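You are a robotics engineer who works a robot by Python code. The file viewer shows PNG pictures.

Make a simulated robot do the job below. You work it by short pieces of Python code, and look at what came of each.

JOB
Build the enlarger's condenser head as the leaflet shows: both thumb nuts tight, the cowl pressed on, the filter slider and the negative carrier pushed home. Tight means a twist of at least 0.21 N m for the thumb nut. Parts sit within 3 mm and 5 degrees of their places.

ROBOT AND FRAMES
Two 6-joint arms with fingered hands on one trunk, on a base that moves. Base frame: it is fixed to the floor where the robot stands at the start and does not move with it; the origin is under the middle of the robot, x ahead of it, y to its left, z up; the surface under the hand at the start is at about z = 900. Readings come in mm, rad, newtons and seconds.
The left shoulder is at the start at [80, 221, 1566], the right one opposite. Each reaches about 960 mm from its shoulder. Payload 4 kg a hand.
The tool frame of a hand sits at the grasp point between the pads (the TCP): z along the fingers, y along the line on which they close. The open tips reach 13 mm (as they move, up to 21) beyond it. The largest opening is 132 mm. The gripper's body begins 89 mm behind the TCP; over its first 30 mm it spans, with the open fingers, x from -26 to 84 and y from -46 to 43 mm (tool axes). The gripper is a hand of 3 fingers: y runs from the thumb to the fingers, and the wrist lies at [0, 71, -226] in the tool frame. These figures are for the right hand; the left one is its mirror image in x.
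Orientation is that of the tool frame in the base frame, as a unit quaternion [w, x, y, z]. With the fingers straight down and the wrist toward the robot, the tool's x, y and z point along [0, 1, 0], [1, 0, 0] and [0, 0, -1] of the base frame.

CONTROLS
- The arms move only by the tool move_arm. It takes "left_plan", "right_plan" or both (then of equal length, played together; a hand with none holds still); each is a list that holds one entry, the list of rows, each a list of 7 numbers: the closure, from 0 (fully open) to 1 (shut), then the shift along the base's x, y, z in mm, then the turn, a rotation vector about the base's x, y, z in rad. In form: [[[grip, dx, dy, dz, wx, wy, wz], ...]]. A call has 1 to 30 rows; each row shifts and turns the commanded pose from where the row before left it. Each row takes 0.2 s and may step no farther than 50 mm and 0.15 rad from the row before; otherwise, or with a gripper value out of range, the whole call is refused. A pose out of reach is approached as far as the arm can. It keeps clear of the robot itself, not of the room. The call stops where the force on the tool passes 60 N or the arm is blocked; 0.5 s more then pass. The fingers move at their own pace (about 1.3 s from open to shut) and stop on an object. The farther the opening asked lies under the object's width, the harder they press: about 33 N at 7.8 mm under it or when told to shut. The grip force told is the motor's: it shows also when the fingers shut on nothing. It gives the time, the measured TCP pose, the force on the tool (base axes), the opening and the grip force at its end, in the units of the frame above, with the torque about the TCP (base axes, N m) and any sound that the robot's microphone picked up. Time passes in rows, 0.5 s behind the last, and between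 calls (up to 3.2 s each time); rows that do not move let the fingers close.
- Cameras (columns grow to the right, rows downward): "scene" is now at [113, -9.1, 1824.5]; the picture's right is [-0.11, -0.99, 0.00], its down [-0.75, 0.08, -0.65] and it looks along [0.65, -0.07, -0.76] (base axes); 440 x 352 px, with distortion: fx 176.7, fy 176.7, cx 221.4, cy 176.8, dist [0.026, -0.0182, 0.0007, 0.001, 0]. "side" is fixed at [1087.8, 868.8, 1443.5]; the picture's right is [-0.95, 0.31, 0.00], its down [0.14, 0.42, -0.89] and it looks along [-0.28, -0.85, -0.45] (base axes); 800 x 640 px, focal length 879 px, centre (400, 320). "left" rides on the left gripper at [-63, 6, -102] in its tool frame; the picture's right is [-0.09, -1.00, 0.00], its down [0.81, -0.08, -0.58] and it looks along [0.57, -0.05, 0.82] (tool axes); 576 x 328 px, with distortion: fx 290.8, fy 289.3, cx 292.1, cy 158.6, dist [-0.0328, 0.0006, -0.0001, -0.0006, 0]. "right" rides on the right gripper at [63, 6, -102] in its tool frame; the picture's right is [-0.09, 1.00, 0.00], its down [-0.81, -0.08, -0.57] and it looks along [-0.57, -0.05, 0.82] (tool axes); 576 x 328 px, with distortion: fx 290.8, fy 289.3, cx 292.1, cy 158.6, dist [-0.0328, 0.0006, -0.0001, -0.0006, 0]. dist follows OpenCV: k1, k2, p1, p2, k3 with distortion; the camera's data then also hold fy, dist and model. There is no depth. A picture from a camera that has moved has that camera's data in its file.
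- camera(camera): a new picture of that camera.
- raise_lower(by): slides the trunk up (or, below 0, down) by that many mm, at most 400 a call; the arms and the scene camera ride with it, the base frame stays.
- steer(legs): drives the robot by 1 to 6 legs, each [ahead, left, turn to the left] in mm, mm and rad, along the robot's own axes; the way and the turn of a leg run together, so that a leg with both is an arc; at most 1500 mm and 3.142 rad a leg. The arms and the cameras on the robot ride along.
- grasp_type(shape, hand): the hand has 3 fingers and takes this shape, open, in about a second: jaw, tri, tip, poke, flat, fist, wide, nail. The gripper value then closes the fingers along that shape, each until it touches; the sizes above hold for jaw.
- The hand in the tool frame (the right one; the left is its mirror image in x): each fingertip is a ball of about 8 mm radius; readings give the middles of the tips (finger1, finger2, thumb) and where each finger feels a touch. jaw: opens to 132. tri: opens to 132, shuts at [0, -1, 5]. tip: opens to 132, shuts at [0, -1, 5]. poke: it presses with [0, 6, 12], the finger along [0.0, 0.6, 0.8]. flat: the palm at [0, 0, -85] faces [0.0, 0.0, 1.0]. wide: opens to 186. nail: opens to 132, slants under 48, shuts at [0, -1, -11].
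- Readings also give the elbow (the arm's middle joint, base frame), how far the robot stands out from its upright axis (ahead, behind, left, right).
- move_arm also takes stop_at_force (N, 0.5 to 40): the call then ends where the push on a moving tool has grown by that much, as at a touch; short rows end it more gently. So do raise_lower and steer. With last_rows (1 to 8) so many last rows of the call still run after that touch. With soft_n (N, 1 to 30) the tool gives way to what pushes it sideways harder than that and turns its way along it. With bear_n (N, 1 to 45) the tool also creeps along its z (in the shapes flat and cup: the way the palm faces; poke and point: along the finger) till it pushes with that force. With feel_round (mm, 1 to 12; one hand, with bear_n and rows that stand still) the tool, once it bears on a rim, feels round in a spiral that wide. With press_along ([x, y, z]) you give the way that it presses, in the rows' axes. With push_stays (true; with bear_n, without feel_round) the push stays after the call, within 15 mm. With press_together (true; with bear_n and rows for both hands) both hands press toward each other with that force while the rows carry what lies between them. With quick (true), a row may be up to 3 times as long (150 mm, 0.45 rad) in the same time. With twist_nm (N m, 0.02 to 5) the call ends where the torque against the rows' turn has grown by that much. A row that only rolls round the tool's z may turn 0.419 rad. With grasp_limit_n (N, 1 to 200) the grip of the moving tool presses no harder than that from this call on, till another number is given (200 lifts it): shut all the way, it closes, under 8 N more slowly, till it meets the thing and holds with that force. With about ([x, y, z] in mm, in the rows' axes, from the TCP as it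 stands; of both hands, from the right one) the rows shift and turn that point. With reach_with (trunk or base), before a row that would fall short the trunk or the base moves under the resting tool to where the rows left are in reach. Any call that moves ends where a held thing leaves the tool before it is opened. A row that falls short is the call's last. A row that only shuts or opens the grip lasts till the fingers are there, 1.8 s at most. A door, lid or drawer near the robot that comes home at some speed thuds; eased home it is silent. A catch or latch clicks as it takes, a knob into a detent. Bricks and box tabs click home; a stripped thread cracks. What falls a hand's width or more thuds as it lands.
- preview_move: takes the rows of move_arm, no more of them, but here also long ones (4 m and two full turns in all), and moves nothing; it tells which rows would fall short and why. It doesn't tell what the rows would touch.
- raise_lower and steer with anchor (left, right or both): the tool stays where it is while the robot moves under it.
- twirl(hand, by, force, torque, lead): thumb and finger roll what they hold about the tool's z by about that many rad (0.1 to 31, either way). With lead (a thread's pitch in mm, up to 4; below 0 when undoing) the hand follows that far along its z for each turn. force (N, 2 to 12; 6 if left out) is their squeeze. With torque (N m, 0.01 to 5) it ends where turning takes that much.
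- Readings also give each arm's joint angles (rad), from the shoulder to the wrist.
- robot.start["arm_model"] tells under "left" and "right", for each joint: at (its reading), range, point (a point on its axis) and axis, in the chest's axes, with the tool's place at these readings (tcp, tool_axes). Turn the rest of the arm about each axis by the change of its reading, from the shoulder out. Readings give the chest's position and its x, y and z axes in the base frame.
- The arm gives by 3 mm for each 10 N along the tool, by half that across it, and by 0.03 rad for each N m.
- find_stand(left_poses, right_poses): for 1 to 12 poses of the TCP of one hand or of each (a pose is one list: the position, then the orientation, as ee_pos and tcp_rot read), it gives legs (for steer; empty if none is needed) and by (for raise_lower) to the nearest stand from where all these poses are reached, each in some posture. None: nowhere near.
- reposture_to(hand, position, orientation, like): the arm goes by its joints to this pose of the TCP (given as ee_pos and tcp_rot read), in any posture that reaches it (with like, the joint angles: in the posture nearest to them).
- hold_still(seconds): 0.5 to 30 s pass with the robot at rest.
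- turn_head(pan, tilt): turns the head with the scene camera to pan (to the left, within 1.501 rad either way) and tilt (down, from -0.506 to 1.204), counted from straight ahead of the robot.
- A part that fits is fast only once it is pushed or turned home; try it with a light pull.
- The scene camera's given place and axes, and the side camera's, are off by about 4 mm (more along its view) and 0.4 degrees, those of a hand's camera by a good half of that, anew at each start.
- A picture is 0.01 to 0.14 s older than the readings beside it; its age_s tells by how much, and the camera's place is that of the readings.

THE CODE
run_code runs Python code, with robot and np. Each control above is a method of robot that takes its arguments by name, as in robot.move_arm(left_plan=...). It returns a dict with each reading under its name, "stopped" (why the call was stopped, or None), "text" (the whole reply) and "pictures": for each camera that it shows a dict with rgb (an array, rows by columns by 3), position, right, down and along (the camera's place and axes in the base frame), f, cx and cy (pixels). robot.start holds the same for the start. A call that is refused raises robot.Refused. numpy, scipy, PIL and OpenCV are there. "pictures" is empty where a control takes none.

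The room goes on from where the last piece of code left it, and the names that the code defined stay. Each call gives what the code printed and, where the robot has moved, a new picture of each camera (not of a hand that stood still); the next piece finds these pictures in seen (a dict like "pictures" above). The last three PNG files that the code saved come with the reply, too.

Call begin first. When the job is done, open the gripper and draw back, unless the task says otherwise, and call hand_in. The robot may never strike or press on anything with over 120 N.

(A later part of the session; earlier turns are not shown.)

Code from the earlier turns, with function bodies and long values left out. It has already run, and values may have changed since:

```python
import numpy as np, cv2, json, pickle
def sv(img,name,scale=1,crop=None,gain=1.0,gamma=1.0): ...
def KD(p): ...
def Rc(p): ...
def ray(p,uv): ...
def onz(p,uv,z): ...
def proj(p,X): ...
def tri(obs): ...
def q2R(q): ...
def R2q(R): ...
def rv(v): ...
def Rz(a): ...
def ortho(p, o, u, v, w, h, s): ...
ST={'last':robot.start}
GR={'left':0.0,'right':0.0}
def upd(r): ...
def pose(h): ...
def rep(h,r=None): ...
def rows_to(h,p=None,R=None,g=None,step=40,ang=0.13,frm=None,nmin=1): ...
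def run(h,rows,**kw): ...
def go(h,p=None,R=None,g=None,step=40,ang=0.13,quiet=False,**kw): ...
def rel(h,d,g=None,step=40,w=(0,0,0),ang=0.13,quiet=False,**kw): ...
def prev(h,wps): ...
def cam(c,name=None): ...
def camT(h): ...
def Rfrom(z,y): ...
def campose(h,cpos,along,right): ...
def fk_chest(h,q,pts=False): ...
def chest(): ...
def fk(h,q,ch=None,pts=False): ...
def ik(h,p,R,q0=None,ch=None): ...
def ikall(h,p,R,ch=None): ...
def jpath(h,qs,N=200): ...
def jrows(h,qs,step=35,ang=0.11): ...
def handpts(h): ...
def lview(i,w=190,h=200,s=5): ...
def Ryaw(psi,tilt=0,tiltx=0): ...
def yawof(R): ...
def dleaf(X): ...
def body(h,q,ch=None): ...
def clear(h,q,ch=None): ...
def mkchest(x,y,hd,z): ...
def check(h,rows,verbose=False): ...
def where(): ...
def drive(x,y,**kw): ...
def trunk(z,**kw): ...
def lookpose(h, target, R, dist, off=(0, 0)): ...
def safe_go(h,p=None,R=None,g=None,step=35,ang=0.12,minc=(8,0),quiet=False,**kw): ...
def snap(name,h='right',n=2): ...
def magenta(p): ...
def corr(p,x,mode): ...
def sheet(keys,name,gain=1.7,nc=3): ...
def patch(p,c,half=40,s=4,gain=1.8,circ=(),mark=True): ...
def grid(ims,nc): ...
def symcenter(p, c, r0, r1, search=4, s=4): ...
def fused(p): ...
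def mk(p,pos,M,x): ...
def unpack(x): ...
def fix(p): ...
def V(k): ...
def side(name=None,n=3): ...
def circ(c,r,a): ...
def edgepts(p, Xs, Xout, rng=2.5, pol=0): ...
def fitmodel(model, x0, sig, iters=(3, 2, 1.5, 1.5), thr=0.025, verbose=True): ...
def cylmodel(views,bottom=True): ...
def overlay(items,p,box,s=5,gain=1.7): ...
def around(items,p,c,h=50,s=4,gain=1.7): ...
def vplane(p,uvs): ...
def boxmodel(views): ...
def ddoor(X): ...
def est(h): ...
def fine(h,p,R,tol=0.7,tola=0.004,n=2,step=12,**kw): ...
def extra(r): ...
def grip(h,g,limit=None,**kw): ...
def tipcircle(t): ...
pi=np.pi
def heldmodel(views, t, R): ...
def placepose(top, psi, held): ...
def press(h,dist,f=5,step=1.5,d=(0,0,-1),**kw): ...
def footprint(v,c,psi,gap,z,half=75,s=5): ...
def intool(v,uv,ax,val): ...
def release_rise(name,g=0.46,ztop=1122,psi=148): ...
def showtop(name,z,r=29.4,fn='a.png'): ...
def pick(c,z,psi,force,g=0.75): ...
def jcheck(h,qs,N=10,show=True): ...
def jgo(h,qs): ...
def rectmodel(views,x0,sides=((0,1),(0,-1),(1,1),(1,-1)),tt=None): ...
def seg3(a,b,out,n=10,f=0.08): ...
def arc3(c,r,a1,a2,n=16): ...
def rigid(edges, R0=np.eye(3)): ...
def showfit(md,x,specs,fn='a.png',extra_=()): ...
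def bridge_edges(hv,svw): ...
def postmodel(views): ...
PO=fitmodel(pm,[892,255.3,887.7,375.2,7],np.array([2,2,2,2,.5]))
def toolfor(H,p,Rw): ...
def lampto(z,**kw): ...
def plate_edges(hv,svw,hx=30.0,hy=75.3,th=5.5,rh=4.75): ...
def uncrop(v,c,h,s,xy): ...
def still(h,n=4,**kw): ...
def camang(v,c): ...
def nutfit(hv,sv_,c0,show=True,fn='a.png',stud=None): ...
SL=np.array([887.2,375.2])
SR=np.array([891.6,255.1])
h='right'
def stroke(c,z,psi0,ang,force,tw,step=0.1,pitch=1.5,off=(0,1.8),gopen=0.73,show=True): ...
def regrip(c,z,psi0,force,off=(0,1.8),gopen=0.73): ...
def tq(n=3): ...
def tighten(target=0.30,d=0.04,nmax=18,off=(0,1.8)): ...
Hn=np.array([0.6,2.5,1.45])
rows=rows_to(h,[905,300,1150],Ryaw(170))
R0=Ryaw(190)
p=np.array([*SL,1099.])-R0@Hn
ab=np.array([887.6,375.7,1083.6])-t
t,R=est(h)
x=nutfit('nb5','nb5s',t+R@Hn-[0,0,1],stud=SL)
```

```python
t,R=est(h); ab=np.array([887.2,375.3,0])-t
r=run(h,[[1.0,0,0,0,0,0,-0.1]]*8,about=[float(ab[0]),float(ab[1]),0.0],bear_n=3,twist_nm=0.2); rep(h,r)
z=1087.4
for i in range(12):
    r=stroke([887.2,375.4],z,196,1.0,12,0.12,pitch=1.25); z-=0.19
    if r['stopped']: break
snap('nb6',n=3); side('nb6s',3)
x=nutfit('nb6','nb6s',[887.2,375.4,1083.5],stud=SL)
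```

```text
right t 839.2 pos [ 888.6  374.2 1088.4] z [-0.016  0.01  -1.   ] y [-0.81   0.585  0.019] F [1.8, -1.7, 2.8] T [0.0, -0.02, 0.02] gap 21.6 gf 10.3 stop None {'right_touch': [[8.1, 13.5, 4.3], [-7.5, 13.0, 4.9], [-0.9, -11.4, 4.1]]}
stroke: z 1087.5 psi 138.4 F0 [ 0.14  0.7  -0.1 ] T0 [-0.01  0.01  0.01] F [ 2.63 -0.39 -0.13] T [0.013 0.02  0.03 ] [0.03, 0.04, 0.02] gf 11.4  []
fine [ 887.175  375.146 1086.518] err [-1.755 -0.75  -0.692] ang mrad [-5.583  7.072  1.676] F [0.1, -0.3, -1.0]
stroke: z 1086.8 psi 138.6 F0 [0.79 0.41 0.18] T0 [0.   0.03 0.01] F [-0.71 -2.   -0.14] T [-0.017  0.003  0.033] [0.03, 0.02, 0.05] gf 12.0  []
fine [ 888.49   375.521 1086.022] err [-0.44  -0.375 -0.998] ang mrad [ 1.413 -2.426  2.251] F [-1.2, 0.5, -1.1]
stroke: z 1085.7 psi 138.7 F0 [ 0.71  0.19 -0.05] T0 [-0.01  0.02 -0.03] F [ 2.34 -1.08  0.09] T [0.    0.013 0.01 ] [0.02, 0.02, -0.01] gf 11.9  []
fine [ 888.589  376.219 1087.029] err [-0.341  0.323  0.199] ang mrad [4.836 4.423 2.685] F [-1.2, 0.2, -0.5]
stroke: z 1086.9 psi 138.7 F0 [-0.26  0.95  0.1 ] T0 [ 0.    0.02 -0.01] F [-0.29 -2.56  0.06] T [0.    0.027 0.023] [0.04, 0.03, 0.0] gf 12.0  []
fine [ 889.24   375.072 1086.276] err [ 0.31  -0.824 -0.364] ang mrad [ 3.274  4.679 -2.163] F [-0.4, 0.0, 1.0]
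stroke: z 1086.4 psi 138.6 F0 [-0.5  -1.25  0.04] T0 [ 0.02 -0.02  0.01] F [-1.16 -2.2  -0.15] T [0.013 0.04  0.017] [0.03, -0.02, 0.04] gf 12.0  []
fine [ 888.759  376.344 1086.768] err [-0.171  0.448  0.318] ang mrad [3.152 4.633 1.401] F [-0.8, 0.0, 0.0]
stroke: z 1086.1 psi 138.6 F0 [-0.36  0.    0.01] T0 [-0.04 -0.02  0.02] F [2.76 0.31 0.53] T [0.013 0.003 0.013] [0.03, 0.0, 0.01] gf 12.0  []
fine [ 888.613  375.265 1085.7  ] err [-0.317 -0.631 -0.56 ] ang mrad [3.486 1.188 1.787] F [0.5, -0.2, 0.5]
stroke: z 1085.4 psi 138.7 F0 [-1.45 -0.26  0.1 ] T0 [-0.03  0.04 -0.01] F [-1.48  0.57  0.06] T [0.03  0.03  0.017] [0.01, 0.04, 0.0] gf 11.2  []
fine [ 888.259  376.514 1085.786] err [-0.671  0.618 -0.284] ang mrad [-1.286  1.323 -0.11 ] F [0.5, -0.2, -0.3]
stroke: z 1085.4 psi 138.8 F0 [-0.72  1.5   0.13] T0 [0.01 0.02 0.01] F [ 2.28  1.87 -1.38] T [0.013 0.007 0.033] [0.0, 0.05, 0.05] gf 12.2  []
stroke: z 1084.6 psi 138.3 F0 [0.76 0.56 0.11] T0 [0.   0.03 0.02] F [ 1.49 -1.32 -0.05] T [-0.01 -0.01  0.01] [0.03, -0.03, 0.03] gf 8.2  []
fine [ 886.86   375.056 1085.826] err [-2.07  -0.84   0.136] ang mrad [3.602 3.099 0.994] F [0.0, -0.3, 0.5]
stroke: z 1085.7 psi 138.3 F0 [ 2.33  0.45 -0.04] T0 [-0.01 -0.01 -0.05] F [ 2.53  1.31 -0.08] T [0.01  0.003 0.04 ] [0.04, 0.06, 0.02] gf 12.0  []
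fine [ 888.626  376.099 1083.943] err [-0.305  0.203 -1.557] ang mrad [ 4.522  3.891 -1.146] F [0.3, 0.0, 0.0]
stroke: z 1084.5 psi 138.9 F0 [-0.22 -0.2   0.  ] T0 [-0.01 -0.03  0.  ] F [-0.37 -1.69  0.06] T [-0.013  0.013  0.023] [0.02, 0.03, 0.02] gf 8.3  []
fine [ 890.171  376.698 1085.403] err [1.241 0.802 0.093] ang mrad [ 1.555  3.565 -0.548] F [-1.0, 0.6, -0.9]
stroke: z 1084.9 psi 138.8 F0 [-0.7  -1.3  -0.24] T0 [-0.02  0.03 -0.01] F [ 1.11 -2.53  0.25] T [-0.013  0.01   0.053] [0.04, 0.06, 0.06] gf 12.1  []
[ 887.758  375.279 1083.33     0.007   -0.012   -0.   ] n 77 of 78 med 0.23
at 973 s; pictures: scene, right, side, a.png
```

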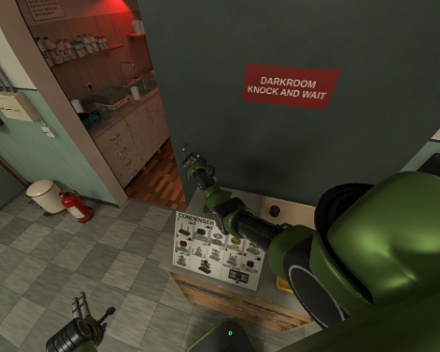

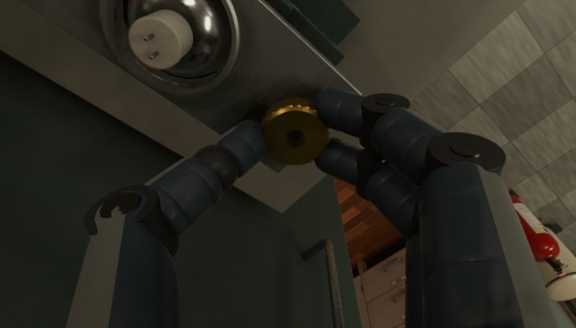

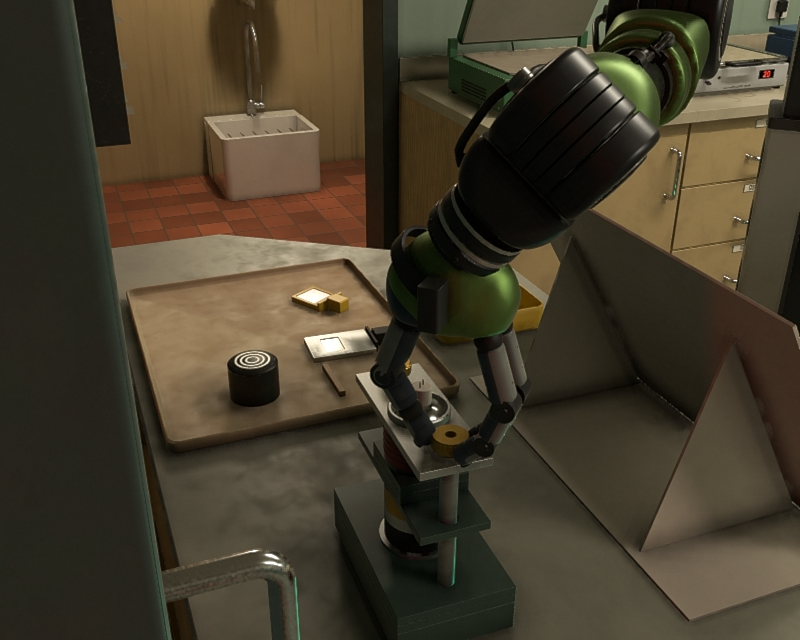

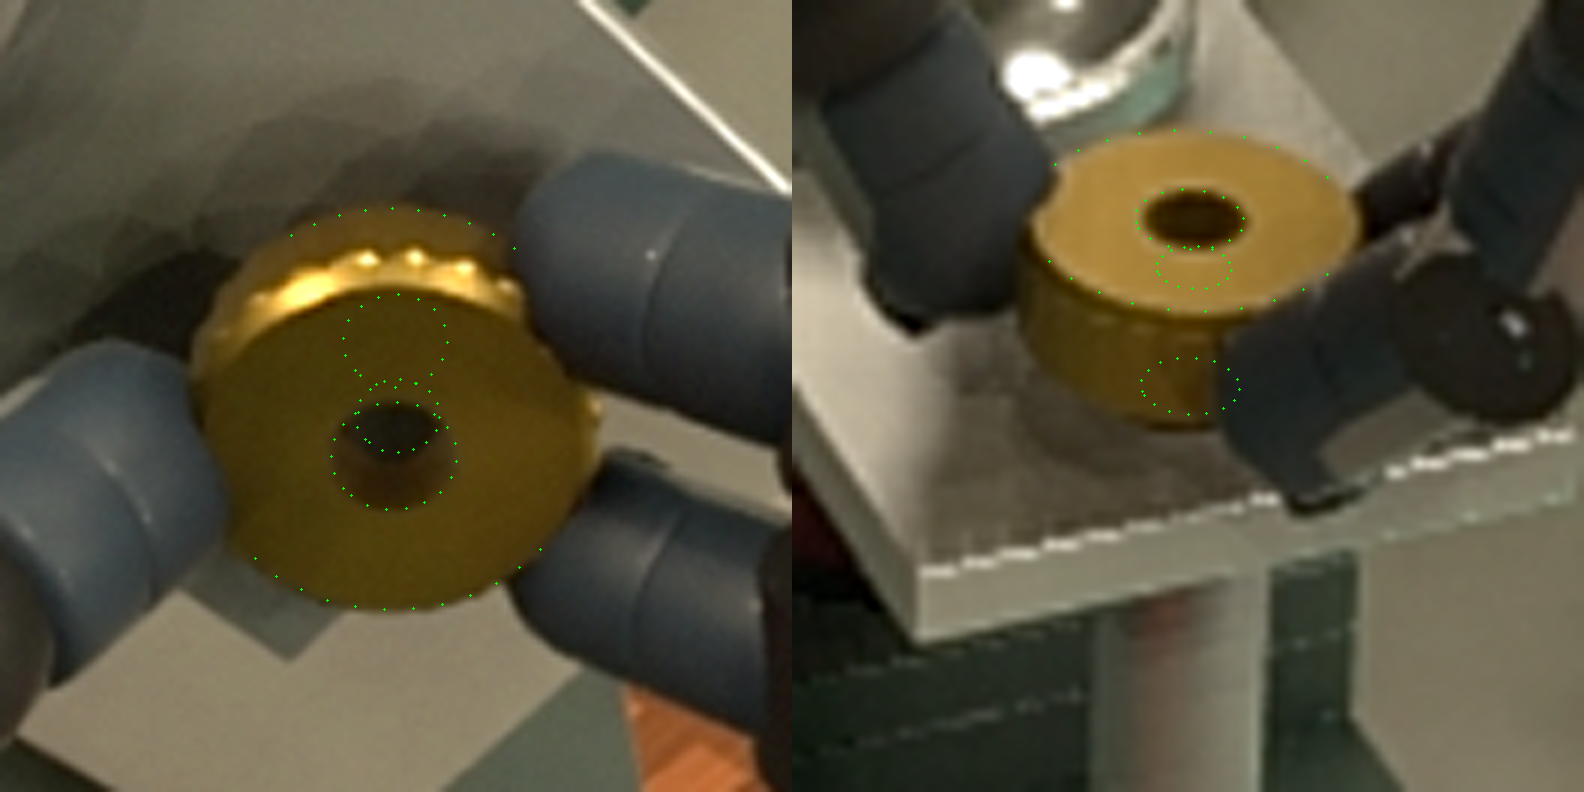

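```python
for i in range(16):
    r=stroke([887.2,375.4],max(z,1083.0),196,1.0,15,0.11,pitch=1.25,step=0.1 if i<9 else 0.0625); z-=0.19
    if r['stopped']: break
snap('nb7',n=3); side('nb7s',3)
x=nutfit('nb7','nb7s',[887.2,375.4,1081.2],stud=SL)
```

```text
fine [ 888.895  376.099 1085.434] err [-0.035  0.203  0.314] ang mrad [-1.115  4.611 -1.471] F [0.5, -0.5, 0.4]
stroke: z 1085.1 psi 138.7 F0 [-1.11  1.09 -0.09] T0 [-0.03  0.07  0.  ] F [ 1.51  2.08 -0.12] T [0.06  0.06  0.013] [0.02, 0.01, 0.01] gf 15.0  []
fine [ 888.736  374.711 1085.861] err [-0.195 -1.185  0.931] ang mrad [ 2.842 -3.096 -0.757] F [0.9, 0.2, -0.3]
stroke: z 1085.5 psi 138.8 F0 [-1.01  1.18  0.08] T0 [-0.01  0.02  0.02] F [ 0.88  1.75 -2.8 ] T [ 0.037 -0.007  0.04 ] [0.01, 0.05, 0.06] gf 15.0  []
fine [ 887.718  375.66  1084.718] err [-1.213 -0.236 -0.022] ang mrad [-0.03   1.046  0.019] F [0.1, -0.1, 0.6]
stroke: z 1085.2 psi 138.8 F0 [ 0.04  0.21 -0.31] T0 [-0.02  0.04  0.04] F [ 1.61  1.3  -0.08] T [-0.007  0.017  0.02 ] [0.0, 0.02, 0.04] gf 9.9  []
fine [ 889.04   374.899 1084.595] err [ 0.11  -0.998  0.045] ang mrad [-1.    -4.476  1.108] F [0.2, 0.1, -0.2]
stroke: z 1085.0 psi 138.4 F0 [ 0.1  -0.15 -0.18] T0 [ 0.01  0.03 -0.01] F [-0.37 -2.3  -0.13] T [-0.003  0.02   0.04 ] [0.02, 0.05, 0.05] gf 15.2  []
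fine [ 888.912  375.716 1085.316] err [-0.018 -0.181  0.956] ang mrad [0.82  0.372 2.525] F [-0.5, -0.3, 0.4]
stroke: z 1085.3 psi 138.6 F0 [ 1.88  0.31 -0.11] T0 [-0.01 -0.01 -0.02] F [ 2.24 -1.67  0.1 ] T [0.01  0.01  0.043] [0.02, 0.06, 0.05] gf 15.2  []
fine [ 889.319  376.264 1083.772] err [ 0.389  0.368 -0.398] ang mrad [4.399 6.543 1.628] F [-0.1, 0.0, 0.3]
stroke: z 1083.5 psi 138.4 F0 [-0.16 -0.07  0.13] T0 [-0.04 -0.02  0.03] F [ 2.55 -0.76  0.4 ] T [0.01  0.01  0.013] [0.03, 0.0, 0.01] gf 15.5  []
fine [ 888.175  375.21  1083.563] err [-0.755 -0.686 -0.417] ang mrad [3.863 4.644 1.933] F [0.0, 0.2, 0.2]
stroke: z 1083.1 psi 139.0 F0 [ 0.73  0.45 -0.17] T0 [0.04 0.01 0.02] F [1.35 1.86 0.29] T [0.003 0.013 0.04 ] [0.04, 0.04, 0.04] gf 15.0  []
stroke: z 1081.0 psi 138.5 F0 [ 0.37 -0.23  0.21] T0 [-0.02  0.    0.04] F [-0.6  -2.23 -0.1 ] T [-0.013 -0.02   0.027] [0.02, 0.04, 0.02] gf 14.3  []
stroke: z 1083.5 psi 138.9 F0 [-1.79 -0.15 -0.1 ] T0 [0.01 0.08 0.03] F [-1.95  0.03 -0.14] T [0.017 0.033 0.027] [0.03, 0.03, 0.02] gf 15.1  []
fine [ 889.233  375.618 1083.236] err [ 0.303 -0.278 -0.174] ang mrad [-3.207 -0.734  4.065] F [-0.4, -0.3, -1.3]
stroke: z 1081.8 psi 138.6 F0 [1.04 0.82 0.01] T0 [-0.02  0.03  0.04] F [0.9  1.37 0.11] T [ 0.037 -0.003  0.023] [0.01, 0.04, 0.02] gf 14.6  []
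fine [ 889.717  376.607 1081.897] err [ 0.787  0.711 -1.323] ang mrad [-0.336  1.481  0.3  ] F [-1.0, 0.1, 0.4]
stroke: z 1081.2 psi 138.9 F0 [-0.61  0.66  0.08] T0 [-0.06  0.03  0.03] F [ 2.73 -0.96 -0.33] T [0.027 0.003 0.03 ] [0.01, 0.04, 0.04] gf 15.0  []
fine [ 887.778  376.017 1082.469] err [-1.152  0.121 -0.561] ang mrad [1.166 2.994 0.366] F [-0.2, -0.5, 0.1]
stroke: z 1082.6 psi 138.6 F0 [0.41 0.6  0.23] T0 [-0.01  0.04  0.01] F [-1.03  1.14  0.04] T [0.027 0.03  0.027] [0.05, 0.0, 0.03] gf 15.1  []
fine [ 887.891  375.462 1083.587] err [-1.039 -0.434  0.587] ang mrad [-2.309  2.61  -1.734] F [1.0, 0.3, 0.3]
stroke: z 1082.6 psi 139.1 F0 [-0.44  0.41  0.29] T0 [0.   0.04 0.02] F [ 1.9  -0.67 -0.02] T [0.013 0.007 0.04 ] [0.04, 0.04, 0.04] gf 15.1  []
fine [ 888.681  376.332 1083.154] err [-0.25   0.436  0.154] ang mrad [ 6.507 -2.911  0.139] F [0.2, 1.0, 0.2]
stroke: z 1082.9 psi 153.9 F0 [-2.43 -0.26 -0.03] T0 [0.   0.09 0.01] F [-0.99  0.52 -0.04] T [0.02  0.05  0.073] [0.07, 0.07, 0.08] gf 14.6 stopped in row 13 (right hand): the torque grew by the amount asked; the commanded pose is []
[ 887.786  375.865 1081.019    0.007   -0.012    0.   ] n 73 of 78 med 0.235
at 1139 s; pictures: scene, right, side, a.png
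```

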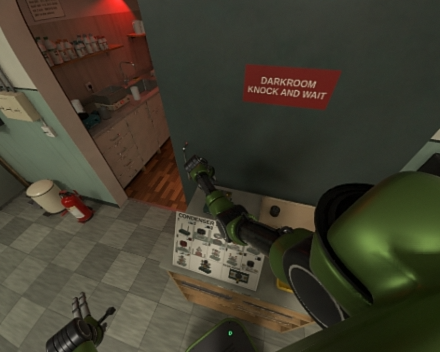

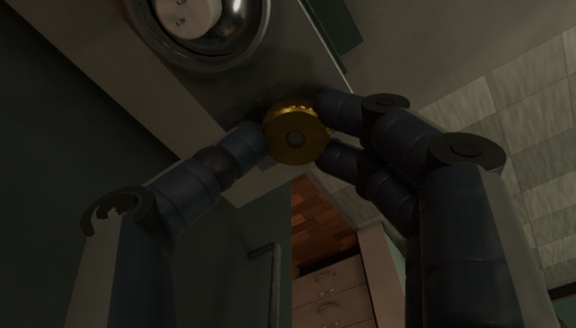

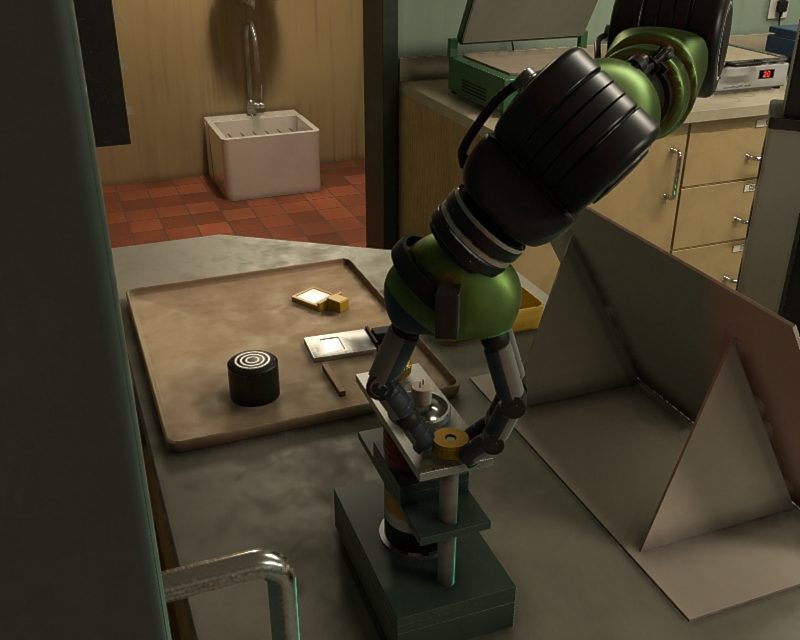

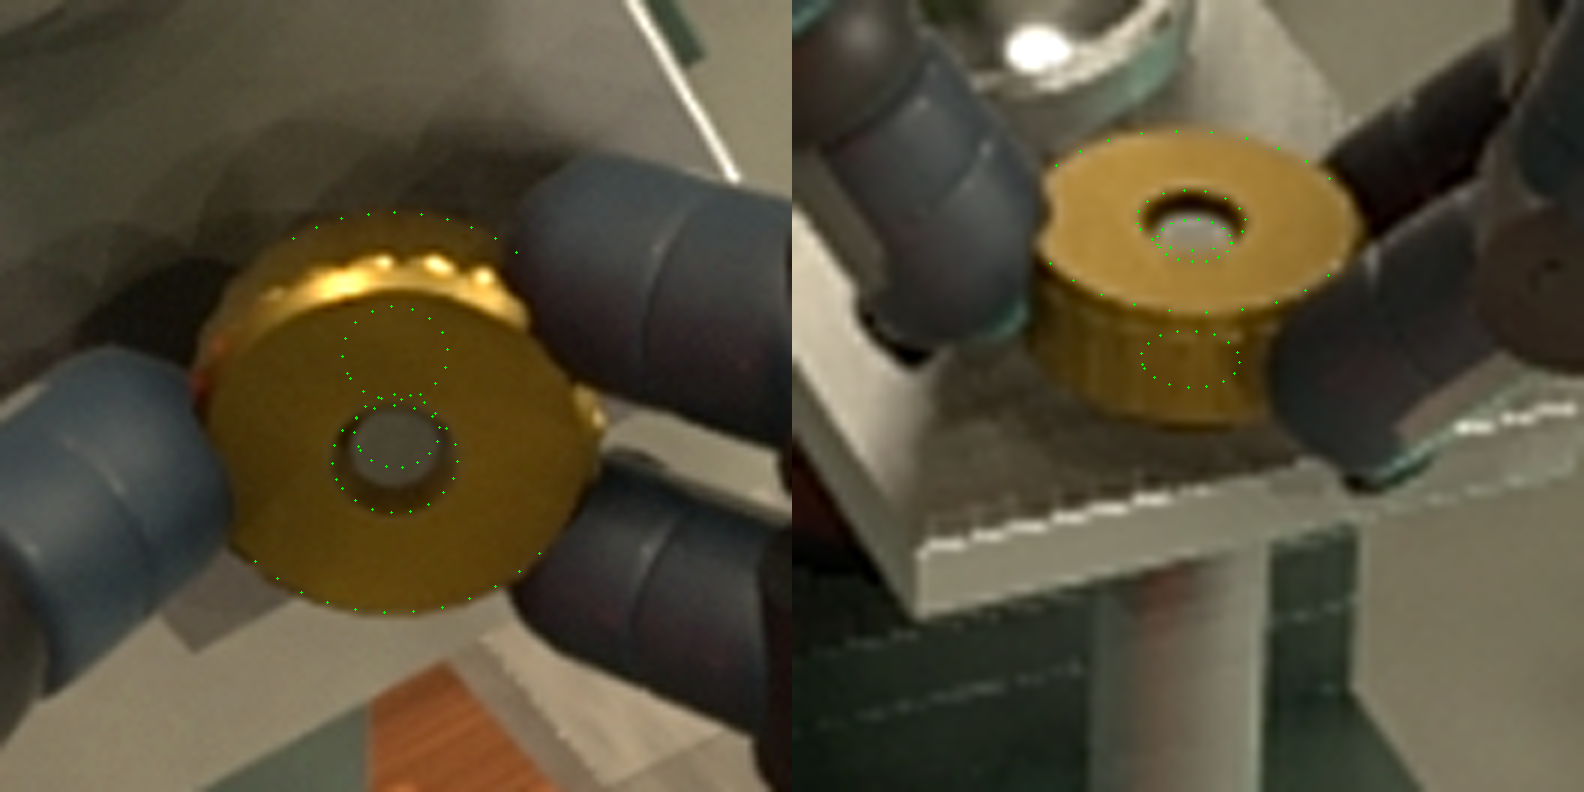

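```python
regrip([887.3,375.5],1082.8,198,30)
T=tighten(0.30,nmax=18)
print(tq(4))
regrip([887.3,375.5],1082.8,198,30)
T=tighten(0.315,nmax=18)
print(tq(6))
snap('nb8',n=3); side('nb8s',3)
x=nutfit('nb8','nb8s',[887.2,375.4,1081.0],stud=SL)
```

```text
regrip (array([ 1.98,  0.21, -0.07]), array([-0.06,  0.04,  0.03])) 30.0 [[9.3, 16.1, 6.5], [-8.2, 13.6, 4.7], [0.2, -10.3, 2.8]]
0.04 Tz 0.03 F [ 3.  -0.4 -0.3] [] None
0.08 Tz 0.063 F [ 0.4 -3.   0.6] [] None
0.12 Tz 0.097 F [ 2.8 -3.  -0.1] [] None
0.16 Tz 0.167 F [ 0.5 -4.  -0. ] [] None
0.2 Tz 0.19 F [ 0.5 -5.1 -0. ] [] None
0.24 Tz 0.167 F [ 1.  -3.2  0.3] [] None
0.28 Tz 0.14 F [ 1.5 -1.9  0. ] [] None
0.32 Tz 0.227 F [-0.2 -2.4  0. ] [] None
0.36 Tz 0.203 F [ 1.6 -2.6 -0.1] [] None
0.4 Tz 0.18 F [ 2.2 -3.6  0. ] [] None
0.44 Tz 0.27 F [ 1.4 -2.7  0.2] [] None
0.48 Tz 0.273 F [ 0.3 -2.8  0.4] [] None
0.52 Tz 0.193 F [ 0.  -4.   0.4] [] None
0.56 Tz 0.213 F [ 0.2 -4.   0.2] [] None
0.6 Tz 0.207 F [ 0.4 -4.   0.7] [] None
0.64 Tz 0.203 F [ 1.8 -2.6 -0.2] [] None
0.68 Tz 0.22 F [ 2.  -3.7  0.4] [] None
0.72 Tz 0.243 F [ 2.9 -3.1 -0.1] [] None
(array([ 2.8  , -2.675,  0.5  ]), array([-0.025,  0.01 ,  0.237]))
regrip (array([ 1.22, -0.58, -0.23]), array([-0.03,  0.09, -0.05])) 30.3 [[7.5, 13.7, 4.8], [-8.2, 13.4, 5.0], [-1.0, -11.5, 3.5]]
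0.04 Tz 0.107 F [ 2.1 -0.9 -0.3] [] None
0.08 Tz 0.193 F [ 0.9 -2.5  0.2] [] None
0.12 Tz 0.217 F [ 2.8 -1.6 -0.8] [] None
0.16 Tz 0.237 F [ 0.  -2.3 -0.3] [] None
0.2 Tz 0.237 F [-0.7 -3.  -0. ] [] None
0.24 Tz 0.24 F [-0.2 -3.2  0.7] [] None
0.28 Tz 0.26 F [-0.2 -2.5  0.4] [] None
0.32 Tz 0.247 F [-1.  -2.5  0. ] [] None
0.36 Tz 0.243 F [-1.4 -2.2 -0.2] [] None
0.4 Tz 0.263 F [-1.  -2.8 -0.4] [] None
0.44 Tz 0.277 F [-1.4 -2.   0.4] [] None
0.48 Tz 0.33 F [-1.6 -2.8  0.2] [] None
(array([-0.917, -2.917, -0.217]), array([-0.017,  0.013,  0.29 ]))
[ 887.699  375.74  1080.836    0.012   -0.011    0.   ] n 69 of 78 med 0.2
at 1196 s; pictures: scene, right, side, a.png
```

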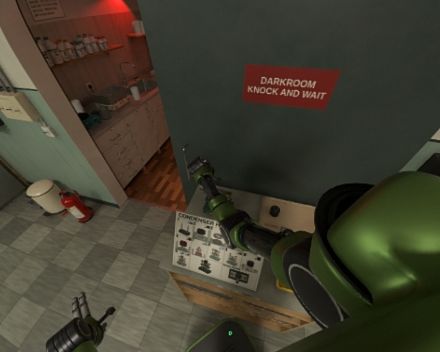

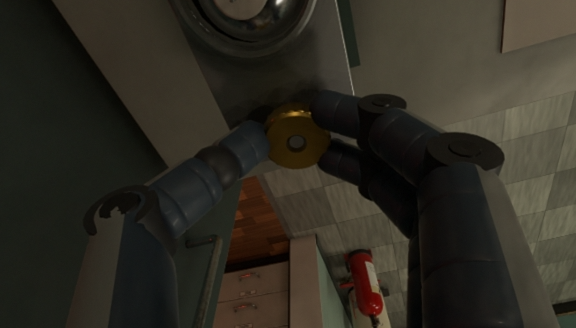

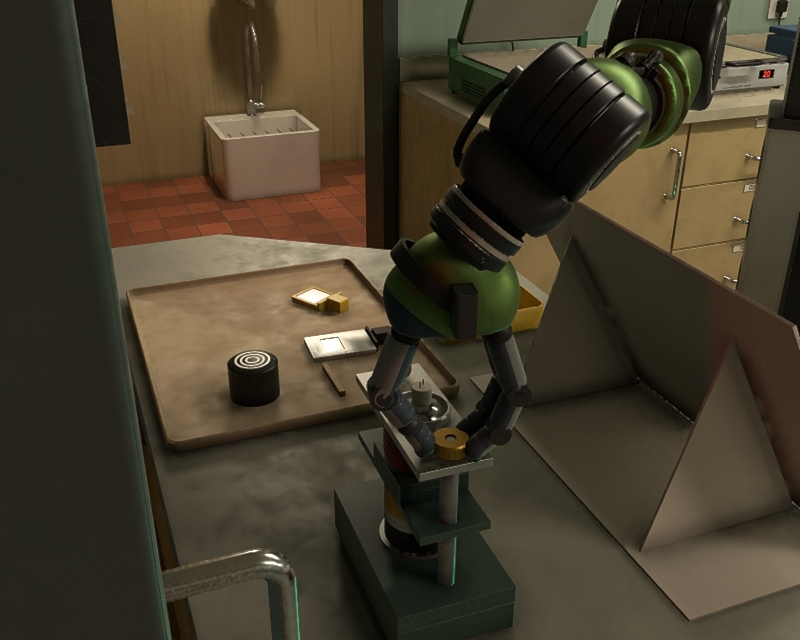

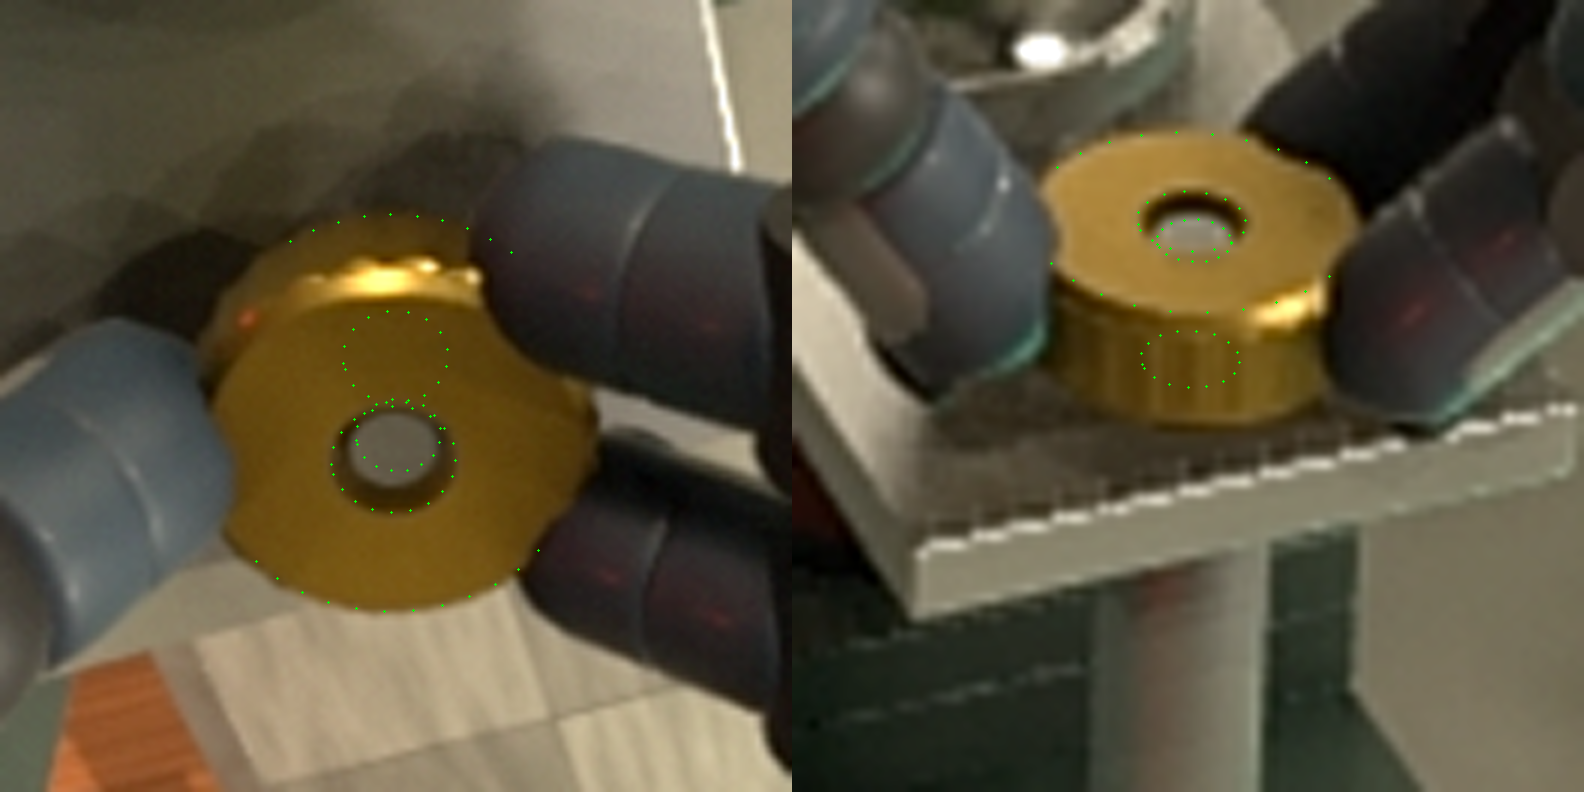

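```python
T=tighten(0.33,nmax=4)
print('B',tq(6))
grip(h,0.70)
t,R=est(h)
safe_go(h,t+[0,0,55],R,step=12)
R0=Ryaw(190)
safe_go(h,[893,256,1138],R0,step=20)
safe_go(h,[893.4,255.6,1095],R0,step=12)
grip(h,0.73)
regrip([891.7,255.5],1082.8,192,30)
T=tighten(0.29,nmax=6,d=0.03)
print('A',tq(6))
```

```text
0.04 Tz 0.297 F [-1.4 -2.5  0.1] [] None
0.08 Tz 0.327 F [-1.  -2.1 -0.2] [] None
0.12 Tz 0.32 F [-1.6 -2.8  0.6] [] None
0.16 Tz 0.34 F [-3.2 -3.  -0.3] [] None
B (array([-3.533, -3.45 , -0.067]), array([-0.032,  0.012,  0.328]))
['right_ft_force: [0.1, 0.3, 0.6]', 'right_mean force: [-0.43, -0.56, -0.08]', 'right_ft_torque: [-0.01, 0.01, -0.03]', 'right_finger_gap: 40.6', 'right_grasp_force: 0.1', 'right_fingertips: [[11.8, 27.5, 4.5], [-12.3, 26.5, 4.6], [-0.4, -28.1, 4.1]]']
right t 1208.1 pos [ 889.1  374.5 1138. ] z [-0.002 -0.001 -1.   ] y [-0.946  0.325  0.001] F [-0.6, -0.8, 0.1] T [0.0, -0.04, 0.02] gap 40.6 gf 0.1 stop None {}
right t 1209.7 pos [ 892.7  255.9 1137.9] z [-0.004 -0.002 -1.   ] y [-0.985 -0.172  0.004] F [-0.4, -1.0, -0.7] T [0.02, 0.01, 0.02] gap 40.6 gf 0.1 stop None {}
right t 1211.0 pos [ 892.9  255.1 1096.2] z [ 0.002 -0.001 -1.   ] y [-0.985 -0.17  -0.001] F [-0.4, -0.2, 0.0] T [-0.03, 0.01, -0.04] gap 40.6 gf 0.0 stop None {}
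['right_ft_force: [0.0, -0.6, -0.7]', 'right_mean force: [0.31, -0.19, 0.06]', 'right_ft_torque: [0.0, -0.01, 0.01]', 'right_finger_gap: 34.6', 'right_grasp_force: 0.1', 'right_fingertips: [[11.8, 26.3, 5.7], [-12.1, 26.2, 4.9], [0.0, -26.6, 3.8]]']
regrip (array([-0.01, -1.03, -0.24]), array([-0.03,  0.06, -0.08])) 29.8 [[7.7, 13.8, 5.0], [-7.7, 14.9, 4.5], [0.0, -9.4, 3.0]]
0.03 Tz 0.013 F [ 2.2 -2.5  0.5] [] None
0.06 Tz 0.063 F [-0.7 -1.4 -0.4] [] None
0.09 Tz 0.127 F [-1.5 -3.   0. ] [] None
0.12 Tz 0.163 F [-0.8 -4.  -0.6] [] None
0.15 Tz 0.19 F [-0.4 -4.2  0.2] [] None
0.18 Tz 0.22 F [-0.2 -5.8  0.6] [] None
A (array([-0.55 , -5.317, -0.283]), array([-0.017,  0.037,  0.213]))
at 1226 s; pictures: scene, right, side
```

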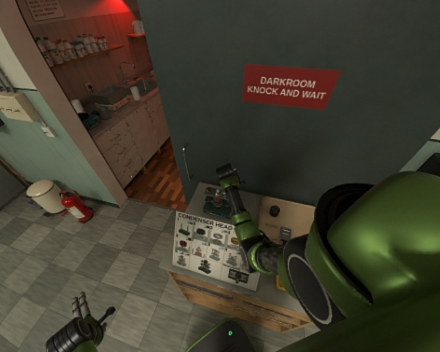

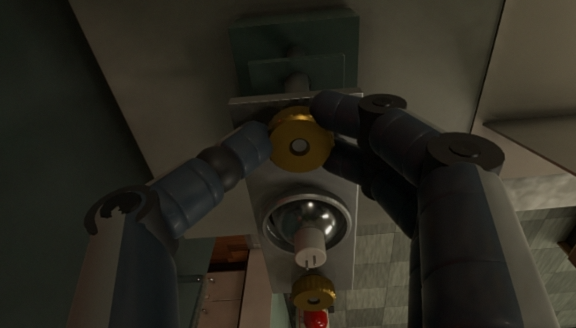

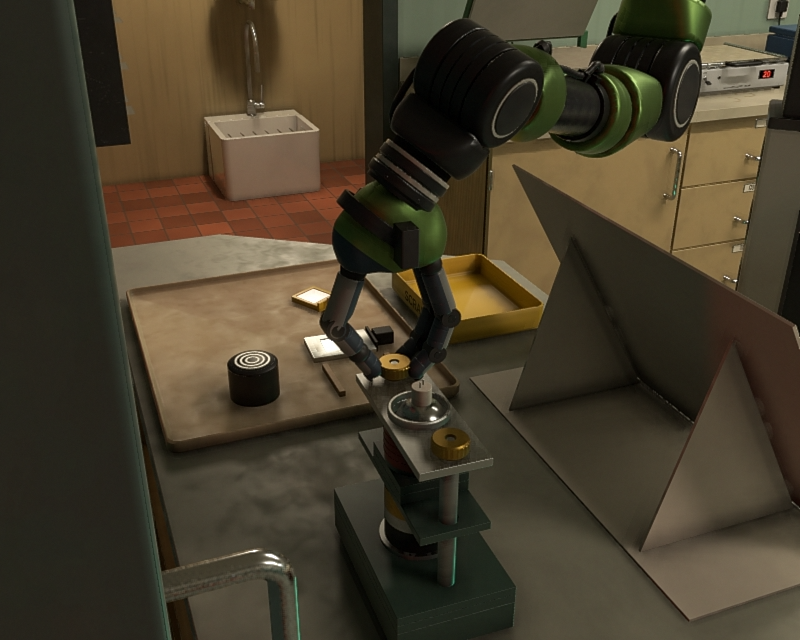

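```python
run(h,[[1.0,0,-0.6,0,0,0,0]]*2); print(tq(3))
T=tighten(0.31,nmax=9,d=0.03)
print('A',tq(6))
snap('na17',n=3); side('na17s',3)
x=nutfit('na17','na17s',[891.6,255.3,1081.0],stud=SR)
```

```text
(array([-3.067, -2.767,  0.167]), array([0.   , 0.043, 0.203]))
0.03 Tz 0.217 F [-3.8 -2.8  0. ] [] None
0.06 Tz 0.27 F [-1.3 -3.8  0.2] [] None
0.09 Tz 0.333 F [-3.  -5.  -0.2] [] None
A (array([-3.2  , -5.017, -0.033]), array([-0.022,  0.032,  0.31 ]))
[ 891.852  255.964 1081.182    0.006    0.017   -0.   ] n 74 of 78 med 0.19
at 1233 s; pictures: scene, right, side, a.png
```

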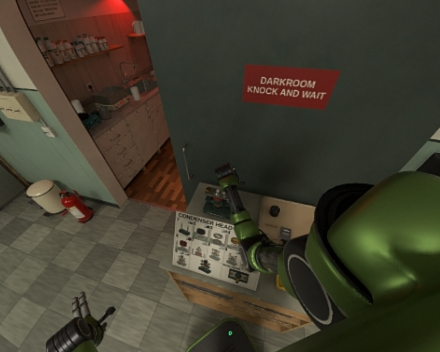

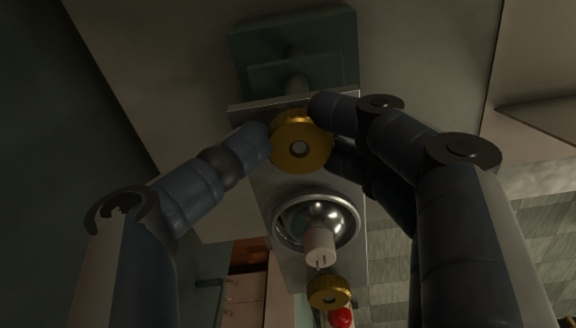

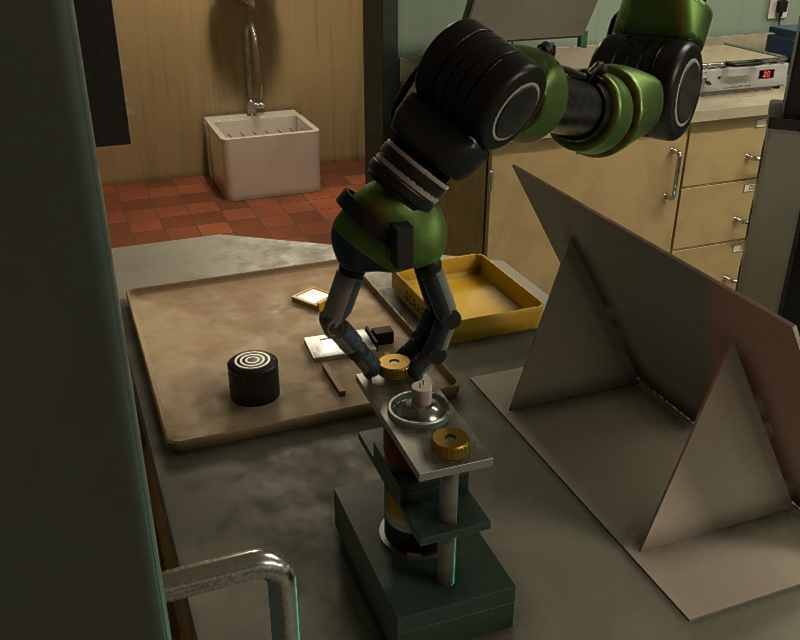

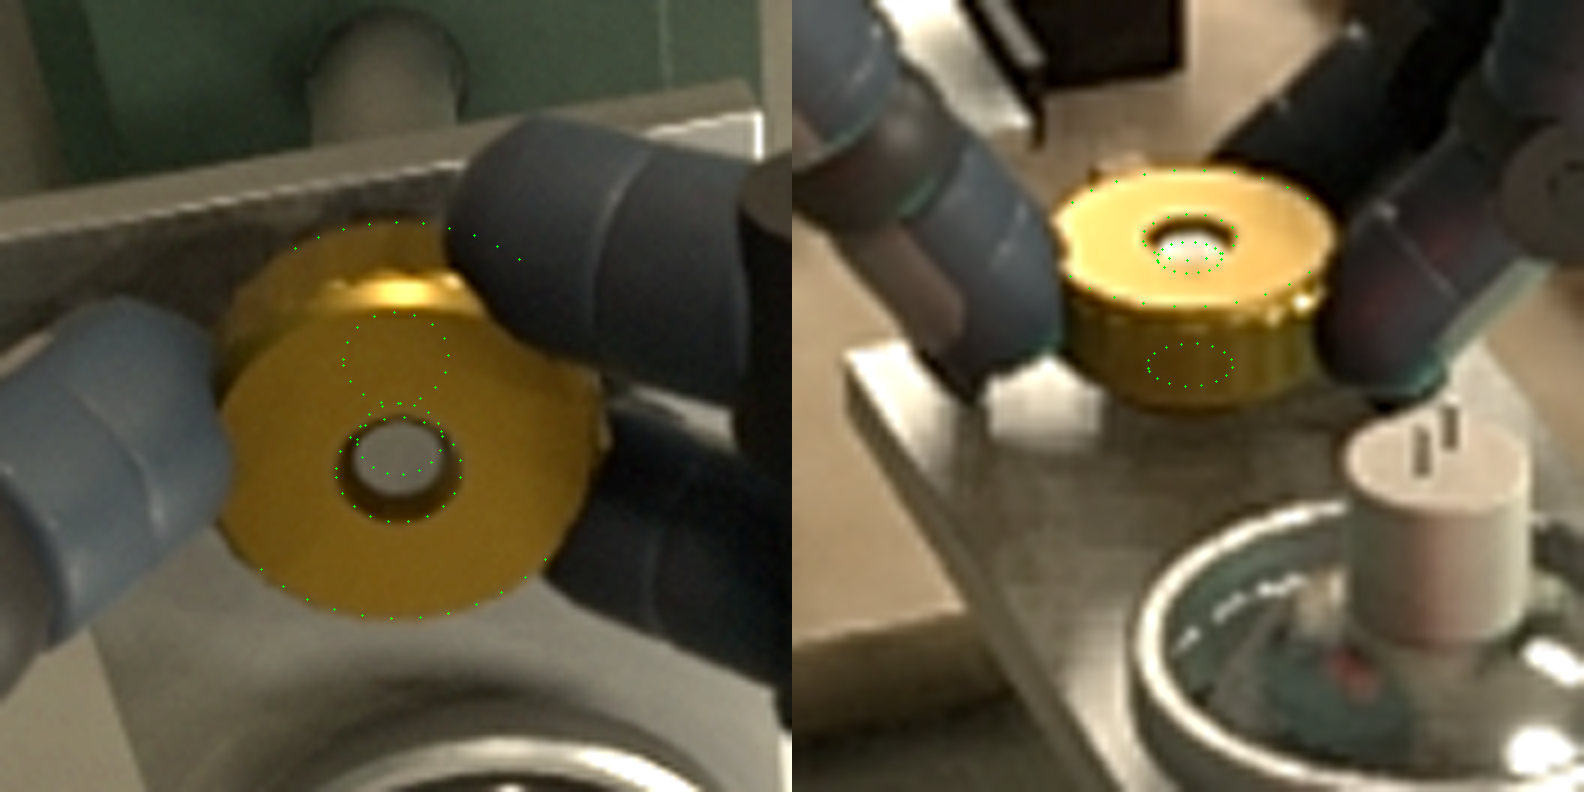

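```python
grip(h,0.70)
t,R=est(h)
safe_go(h,t+[0,0,70],R,step=14)
r=robot.grasp_type(shape='jaw',hand='right'); upd(r); GR['right']=0.0
safe_go(h,[890,305,1150],Ryaw(182))
snap('w0',n=3); side('w0s',3)
c0=np.array([889.6,315.4,1072.0])
ah=camang('w0',c0); as_=camang('w0s',c0)
E=[('w0',arc3([0,0,0],25,ah+pi-1.3,ah+pi+1.3,20),0),('w0',arc3([0,0,-5.5],25,ah-1.2,ah+1.2,20),0),('w0s',arc3([0,0,0],25,as_+pi/2,as_+pi-0.3,10),0),('w0s',arc3([0,0,0],25,as_+pi+0.6,as_+1.5*pi,10),0),('w0s',arc3([0,0,-5.5],25,as_-1.3,as_+1.3,16),0)]
md=rigid(E); x=np.array(list(c0)+[0,0,0.])
showfit(md,x,[('w0',c0,90,8,2.2),('w0s',c0,45,8,1.6)],'a.png')
```

```text
['right_ft_force: [0.4, 0.7, 1.4]', 'right_mean force: [-0.1, -0.55, 0.38]', 'right_ft_torque: [0.04, 0.07, -0.01]', 'right_finger_gap: 40.8', 'right_grasp_force: 0.0', 'right_fingertips: [[12.5, 27.4, 4.6], [-11.1, 29.7, 4.9], [-0.1, -29.3, 4.3]]', 'right_touch: [-, [-11.5, 29.6, 14.9], -]']
right t 1237.9 pos [ 892.8  252.5 1151.6] z [ 0.     0.003 -1.   ] y [-0.998  0.059  0.   ] F [-0.1, -0.3, 0.3] T [-0.01, 0.02, -0.02] gap 39.6 gf 0.0 stop None {}
right t 1239.8 pos [ 890.   305.4 1151.4] z [ 0.001  0.001 -1.   ] y [-0.999 -0.034 -0.001] F [1.1, -0.5, 0.0] T [-0.02, -0.01, 0.02] gap 131.6 gf 0.1 stop None {}
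Traceback (most recent call last):
  File "code118", line 12, in <module>
    showfit(md,x,[('w0',c0,90,8,2.2),('w0s',c0,45,8,1.6)],'a.png')
    ~~~~~~~^^^^^^^^^^^^^^^^^^^^^^^^^^^^^^^^^^^^^^^^^^^^^^^^^^^^^^^
  File "code56", line 13, in showfit
    sv(np.hstack([around([A for p,A,B,_ in md(x) if p is V(v)]+list(extra_),V(v),c,h,s,g) for v,c,h,s,g in specs]),fn)
       ~~~~~~~~~^^^^^^^^^^^^^^^^^^^^^^^^^^^^^^^^^^^^^^^^^^^^^^^^^^^^^^^^^^^^^^^^^^^^^^^^^^^^^^^^^^^^^^^^^^^^^^^^^^
ValueError: all the input array dimensions except for the concatenation axis must match exactly, but along dimension 0, the array at index 0 has size 1440 and the array at index 1 has size 720
at 1240 s; pictures: scene, right, side
```

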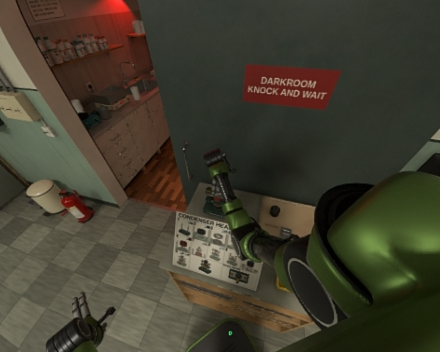

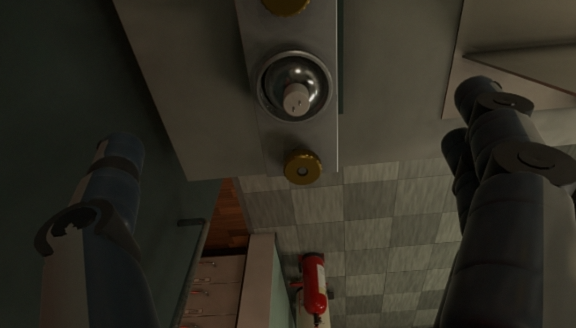

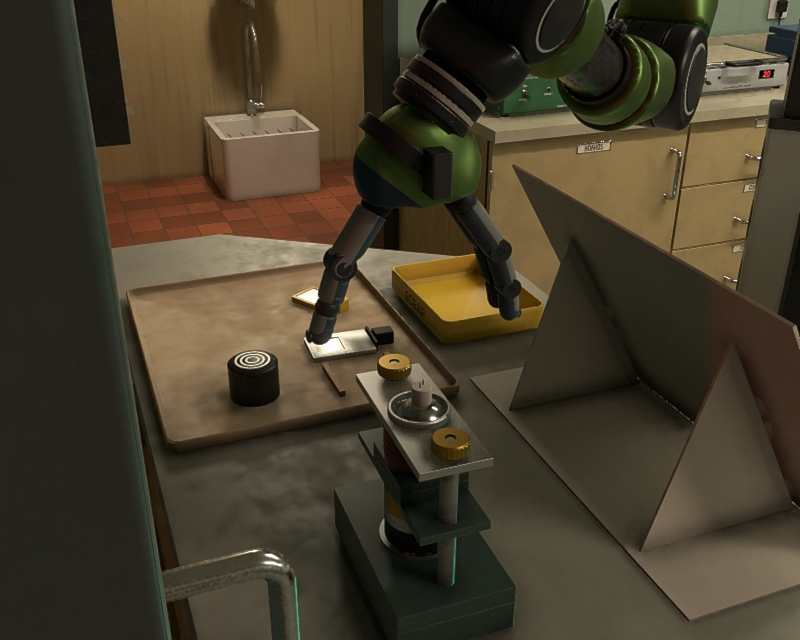

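```python
x=fitmodel(md,list(c0)+[0,0,0],np.array([2,2,2,.001,.001,.001]),iters=(2,1.5,1.2),thr=0.012)
showfit(md,x,[('w0',c0,54,8,2.2),('w0s',c0,48,9,1.6)],'a.png')
print(PO)
```

```text
[ 889.11   315.768 1070.187   -0.      -0.       0.   ] n 63 of 76 med 0.345
[891.991 254.938 887.402 374.995   7.002]
at 1240 s; pictures: a.png
```

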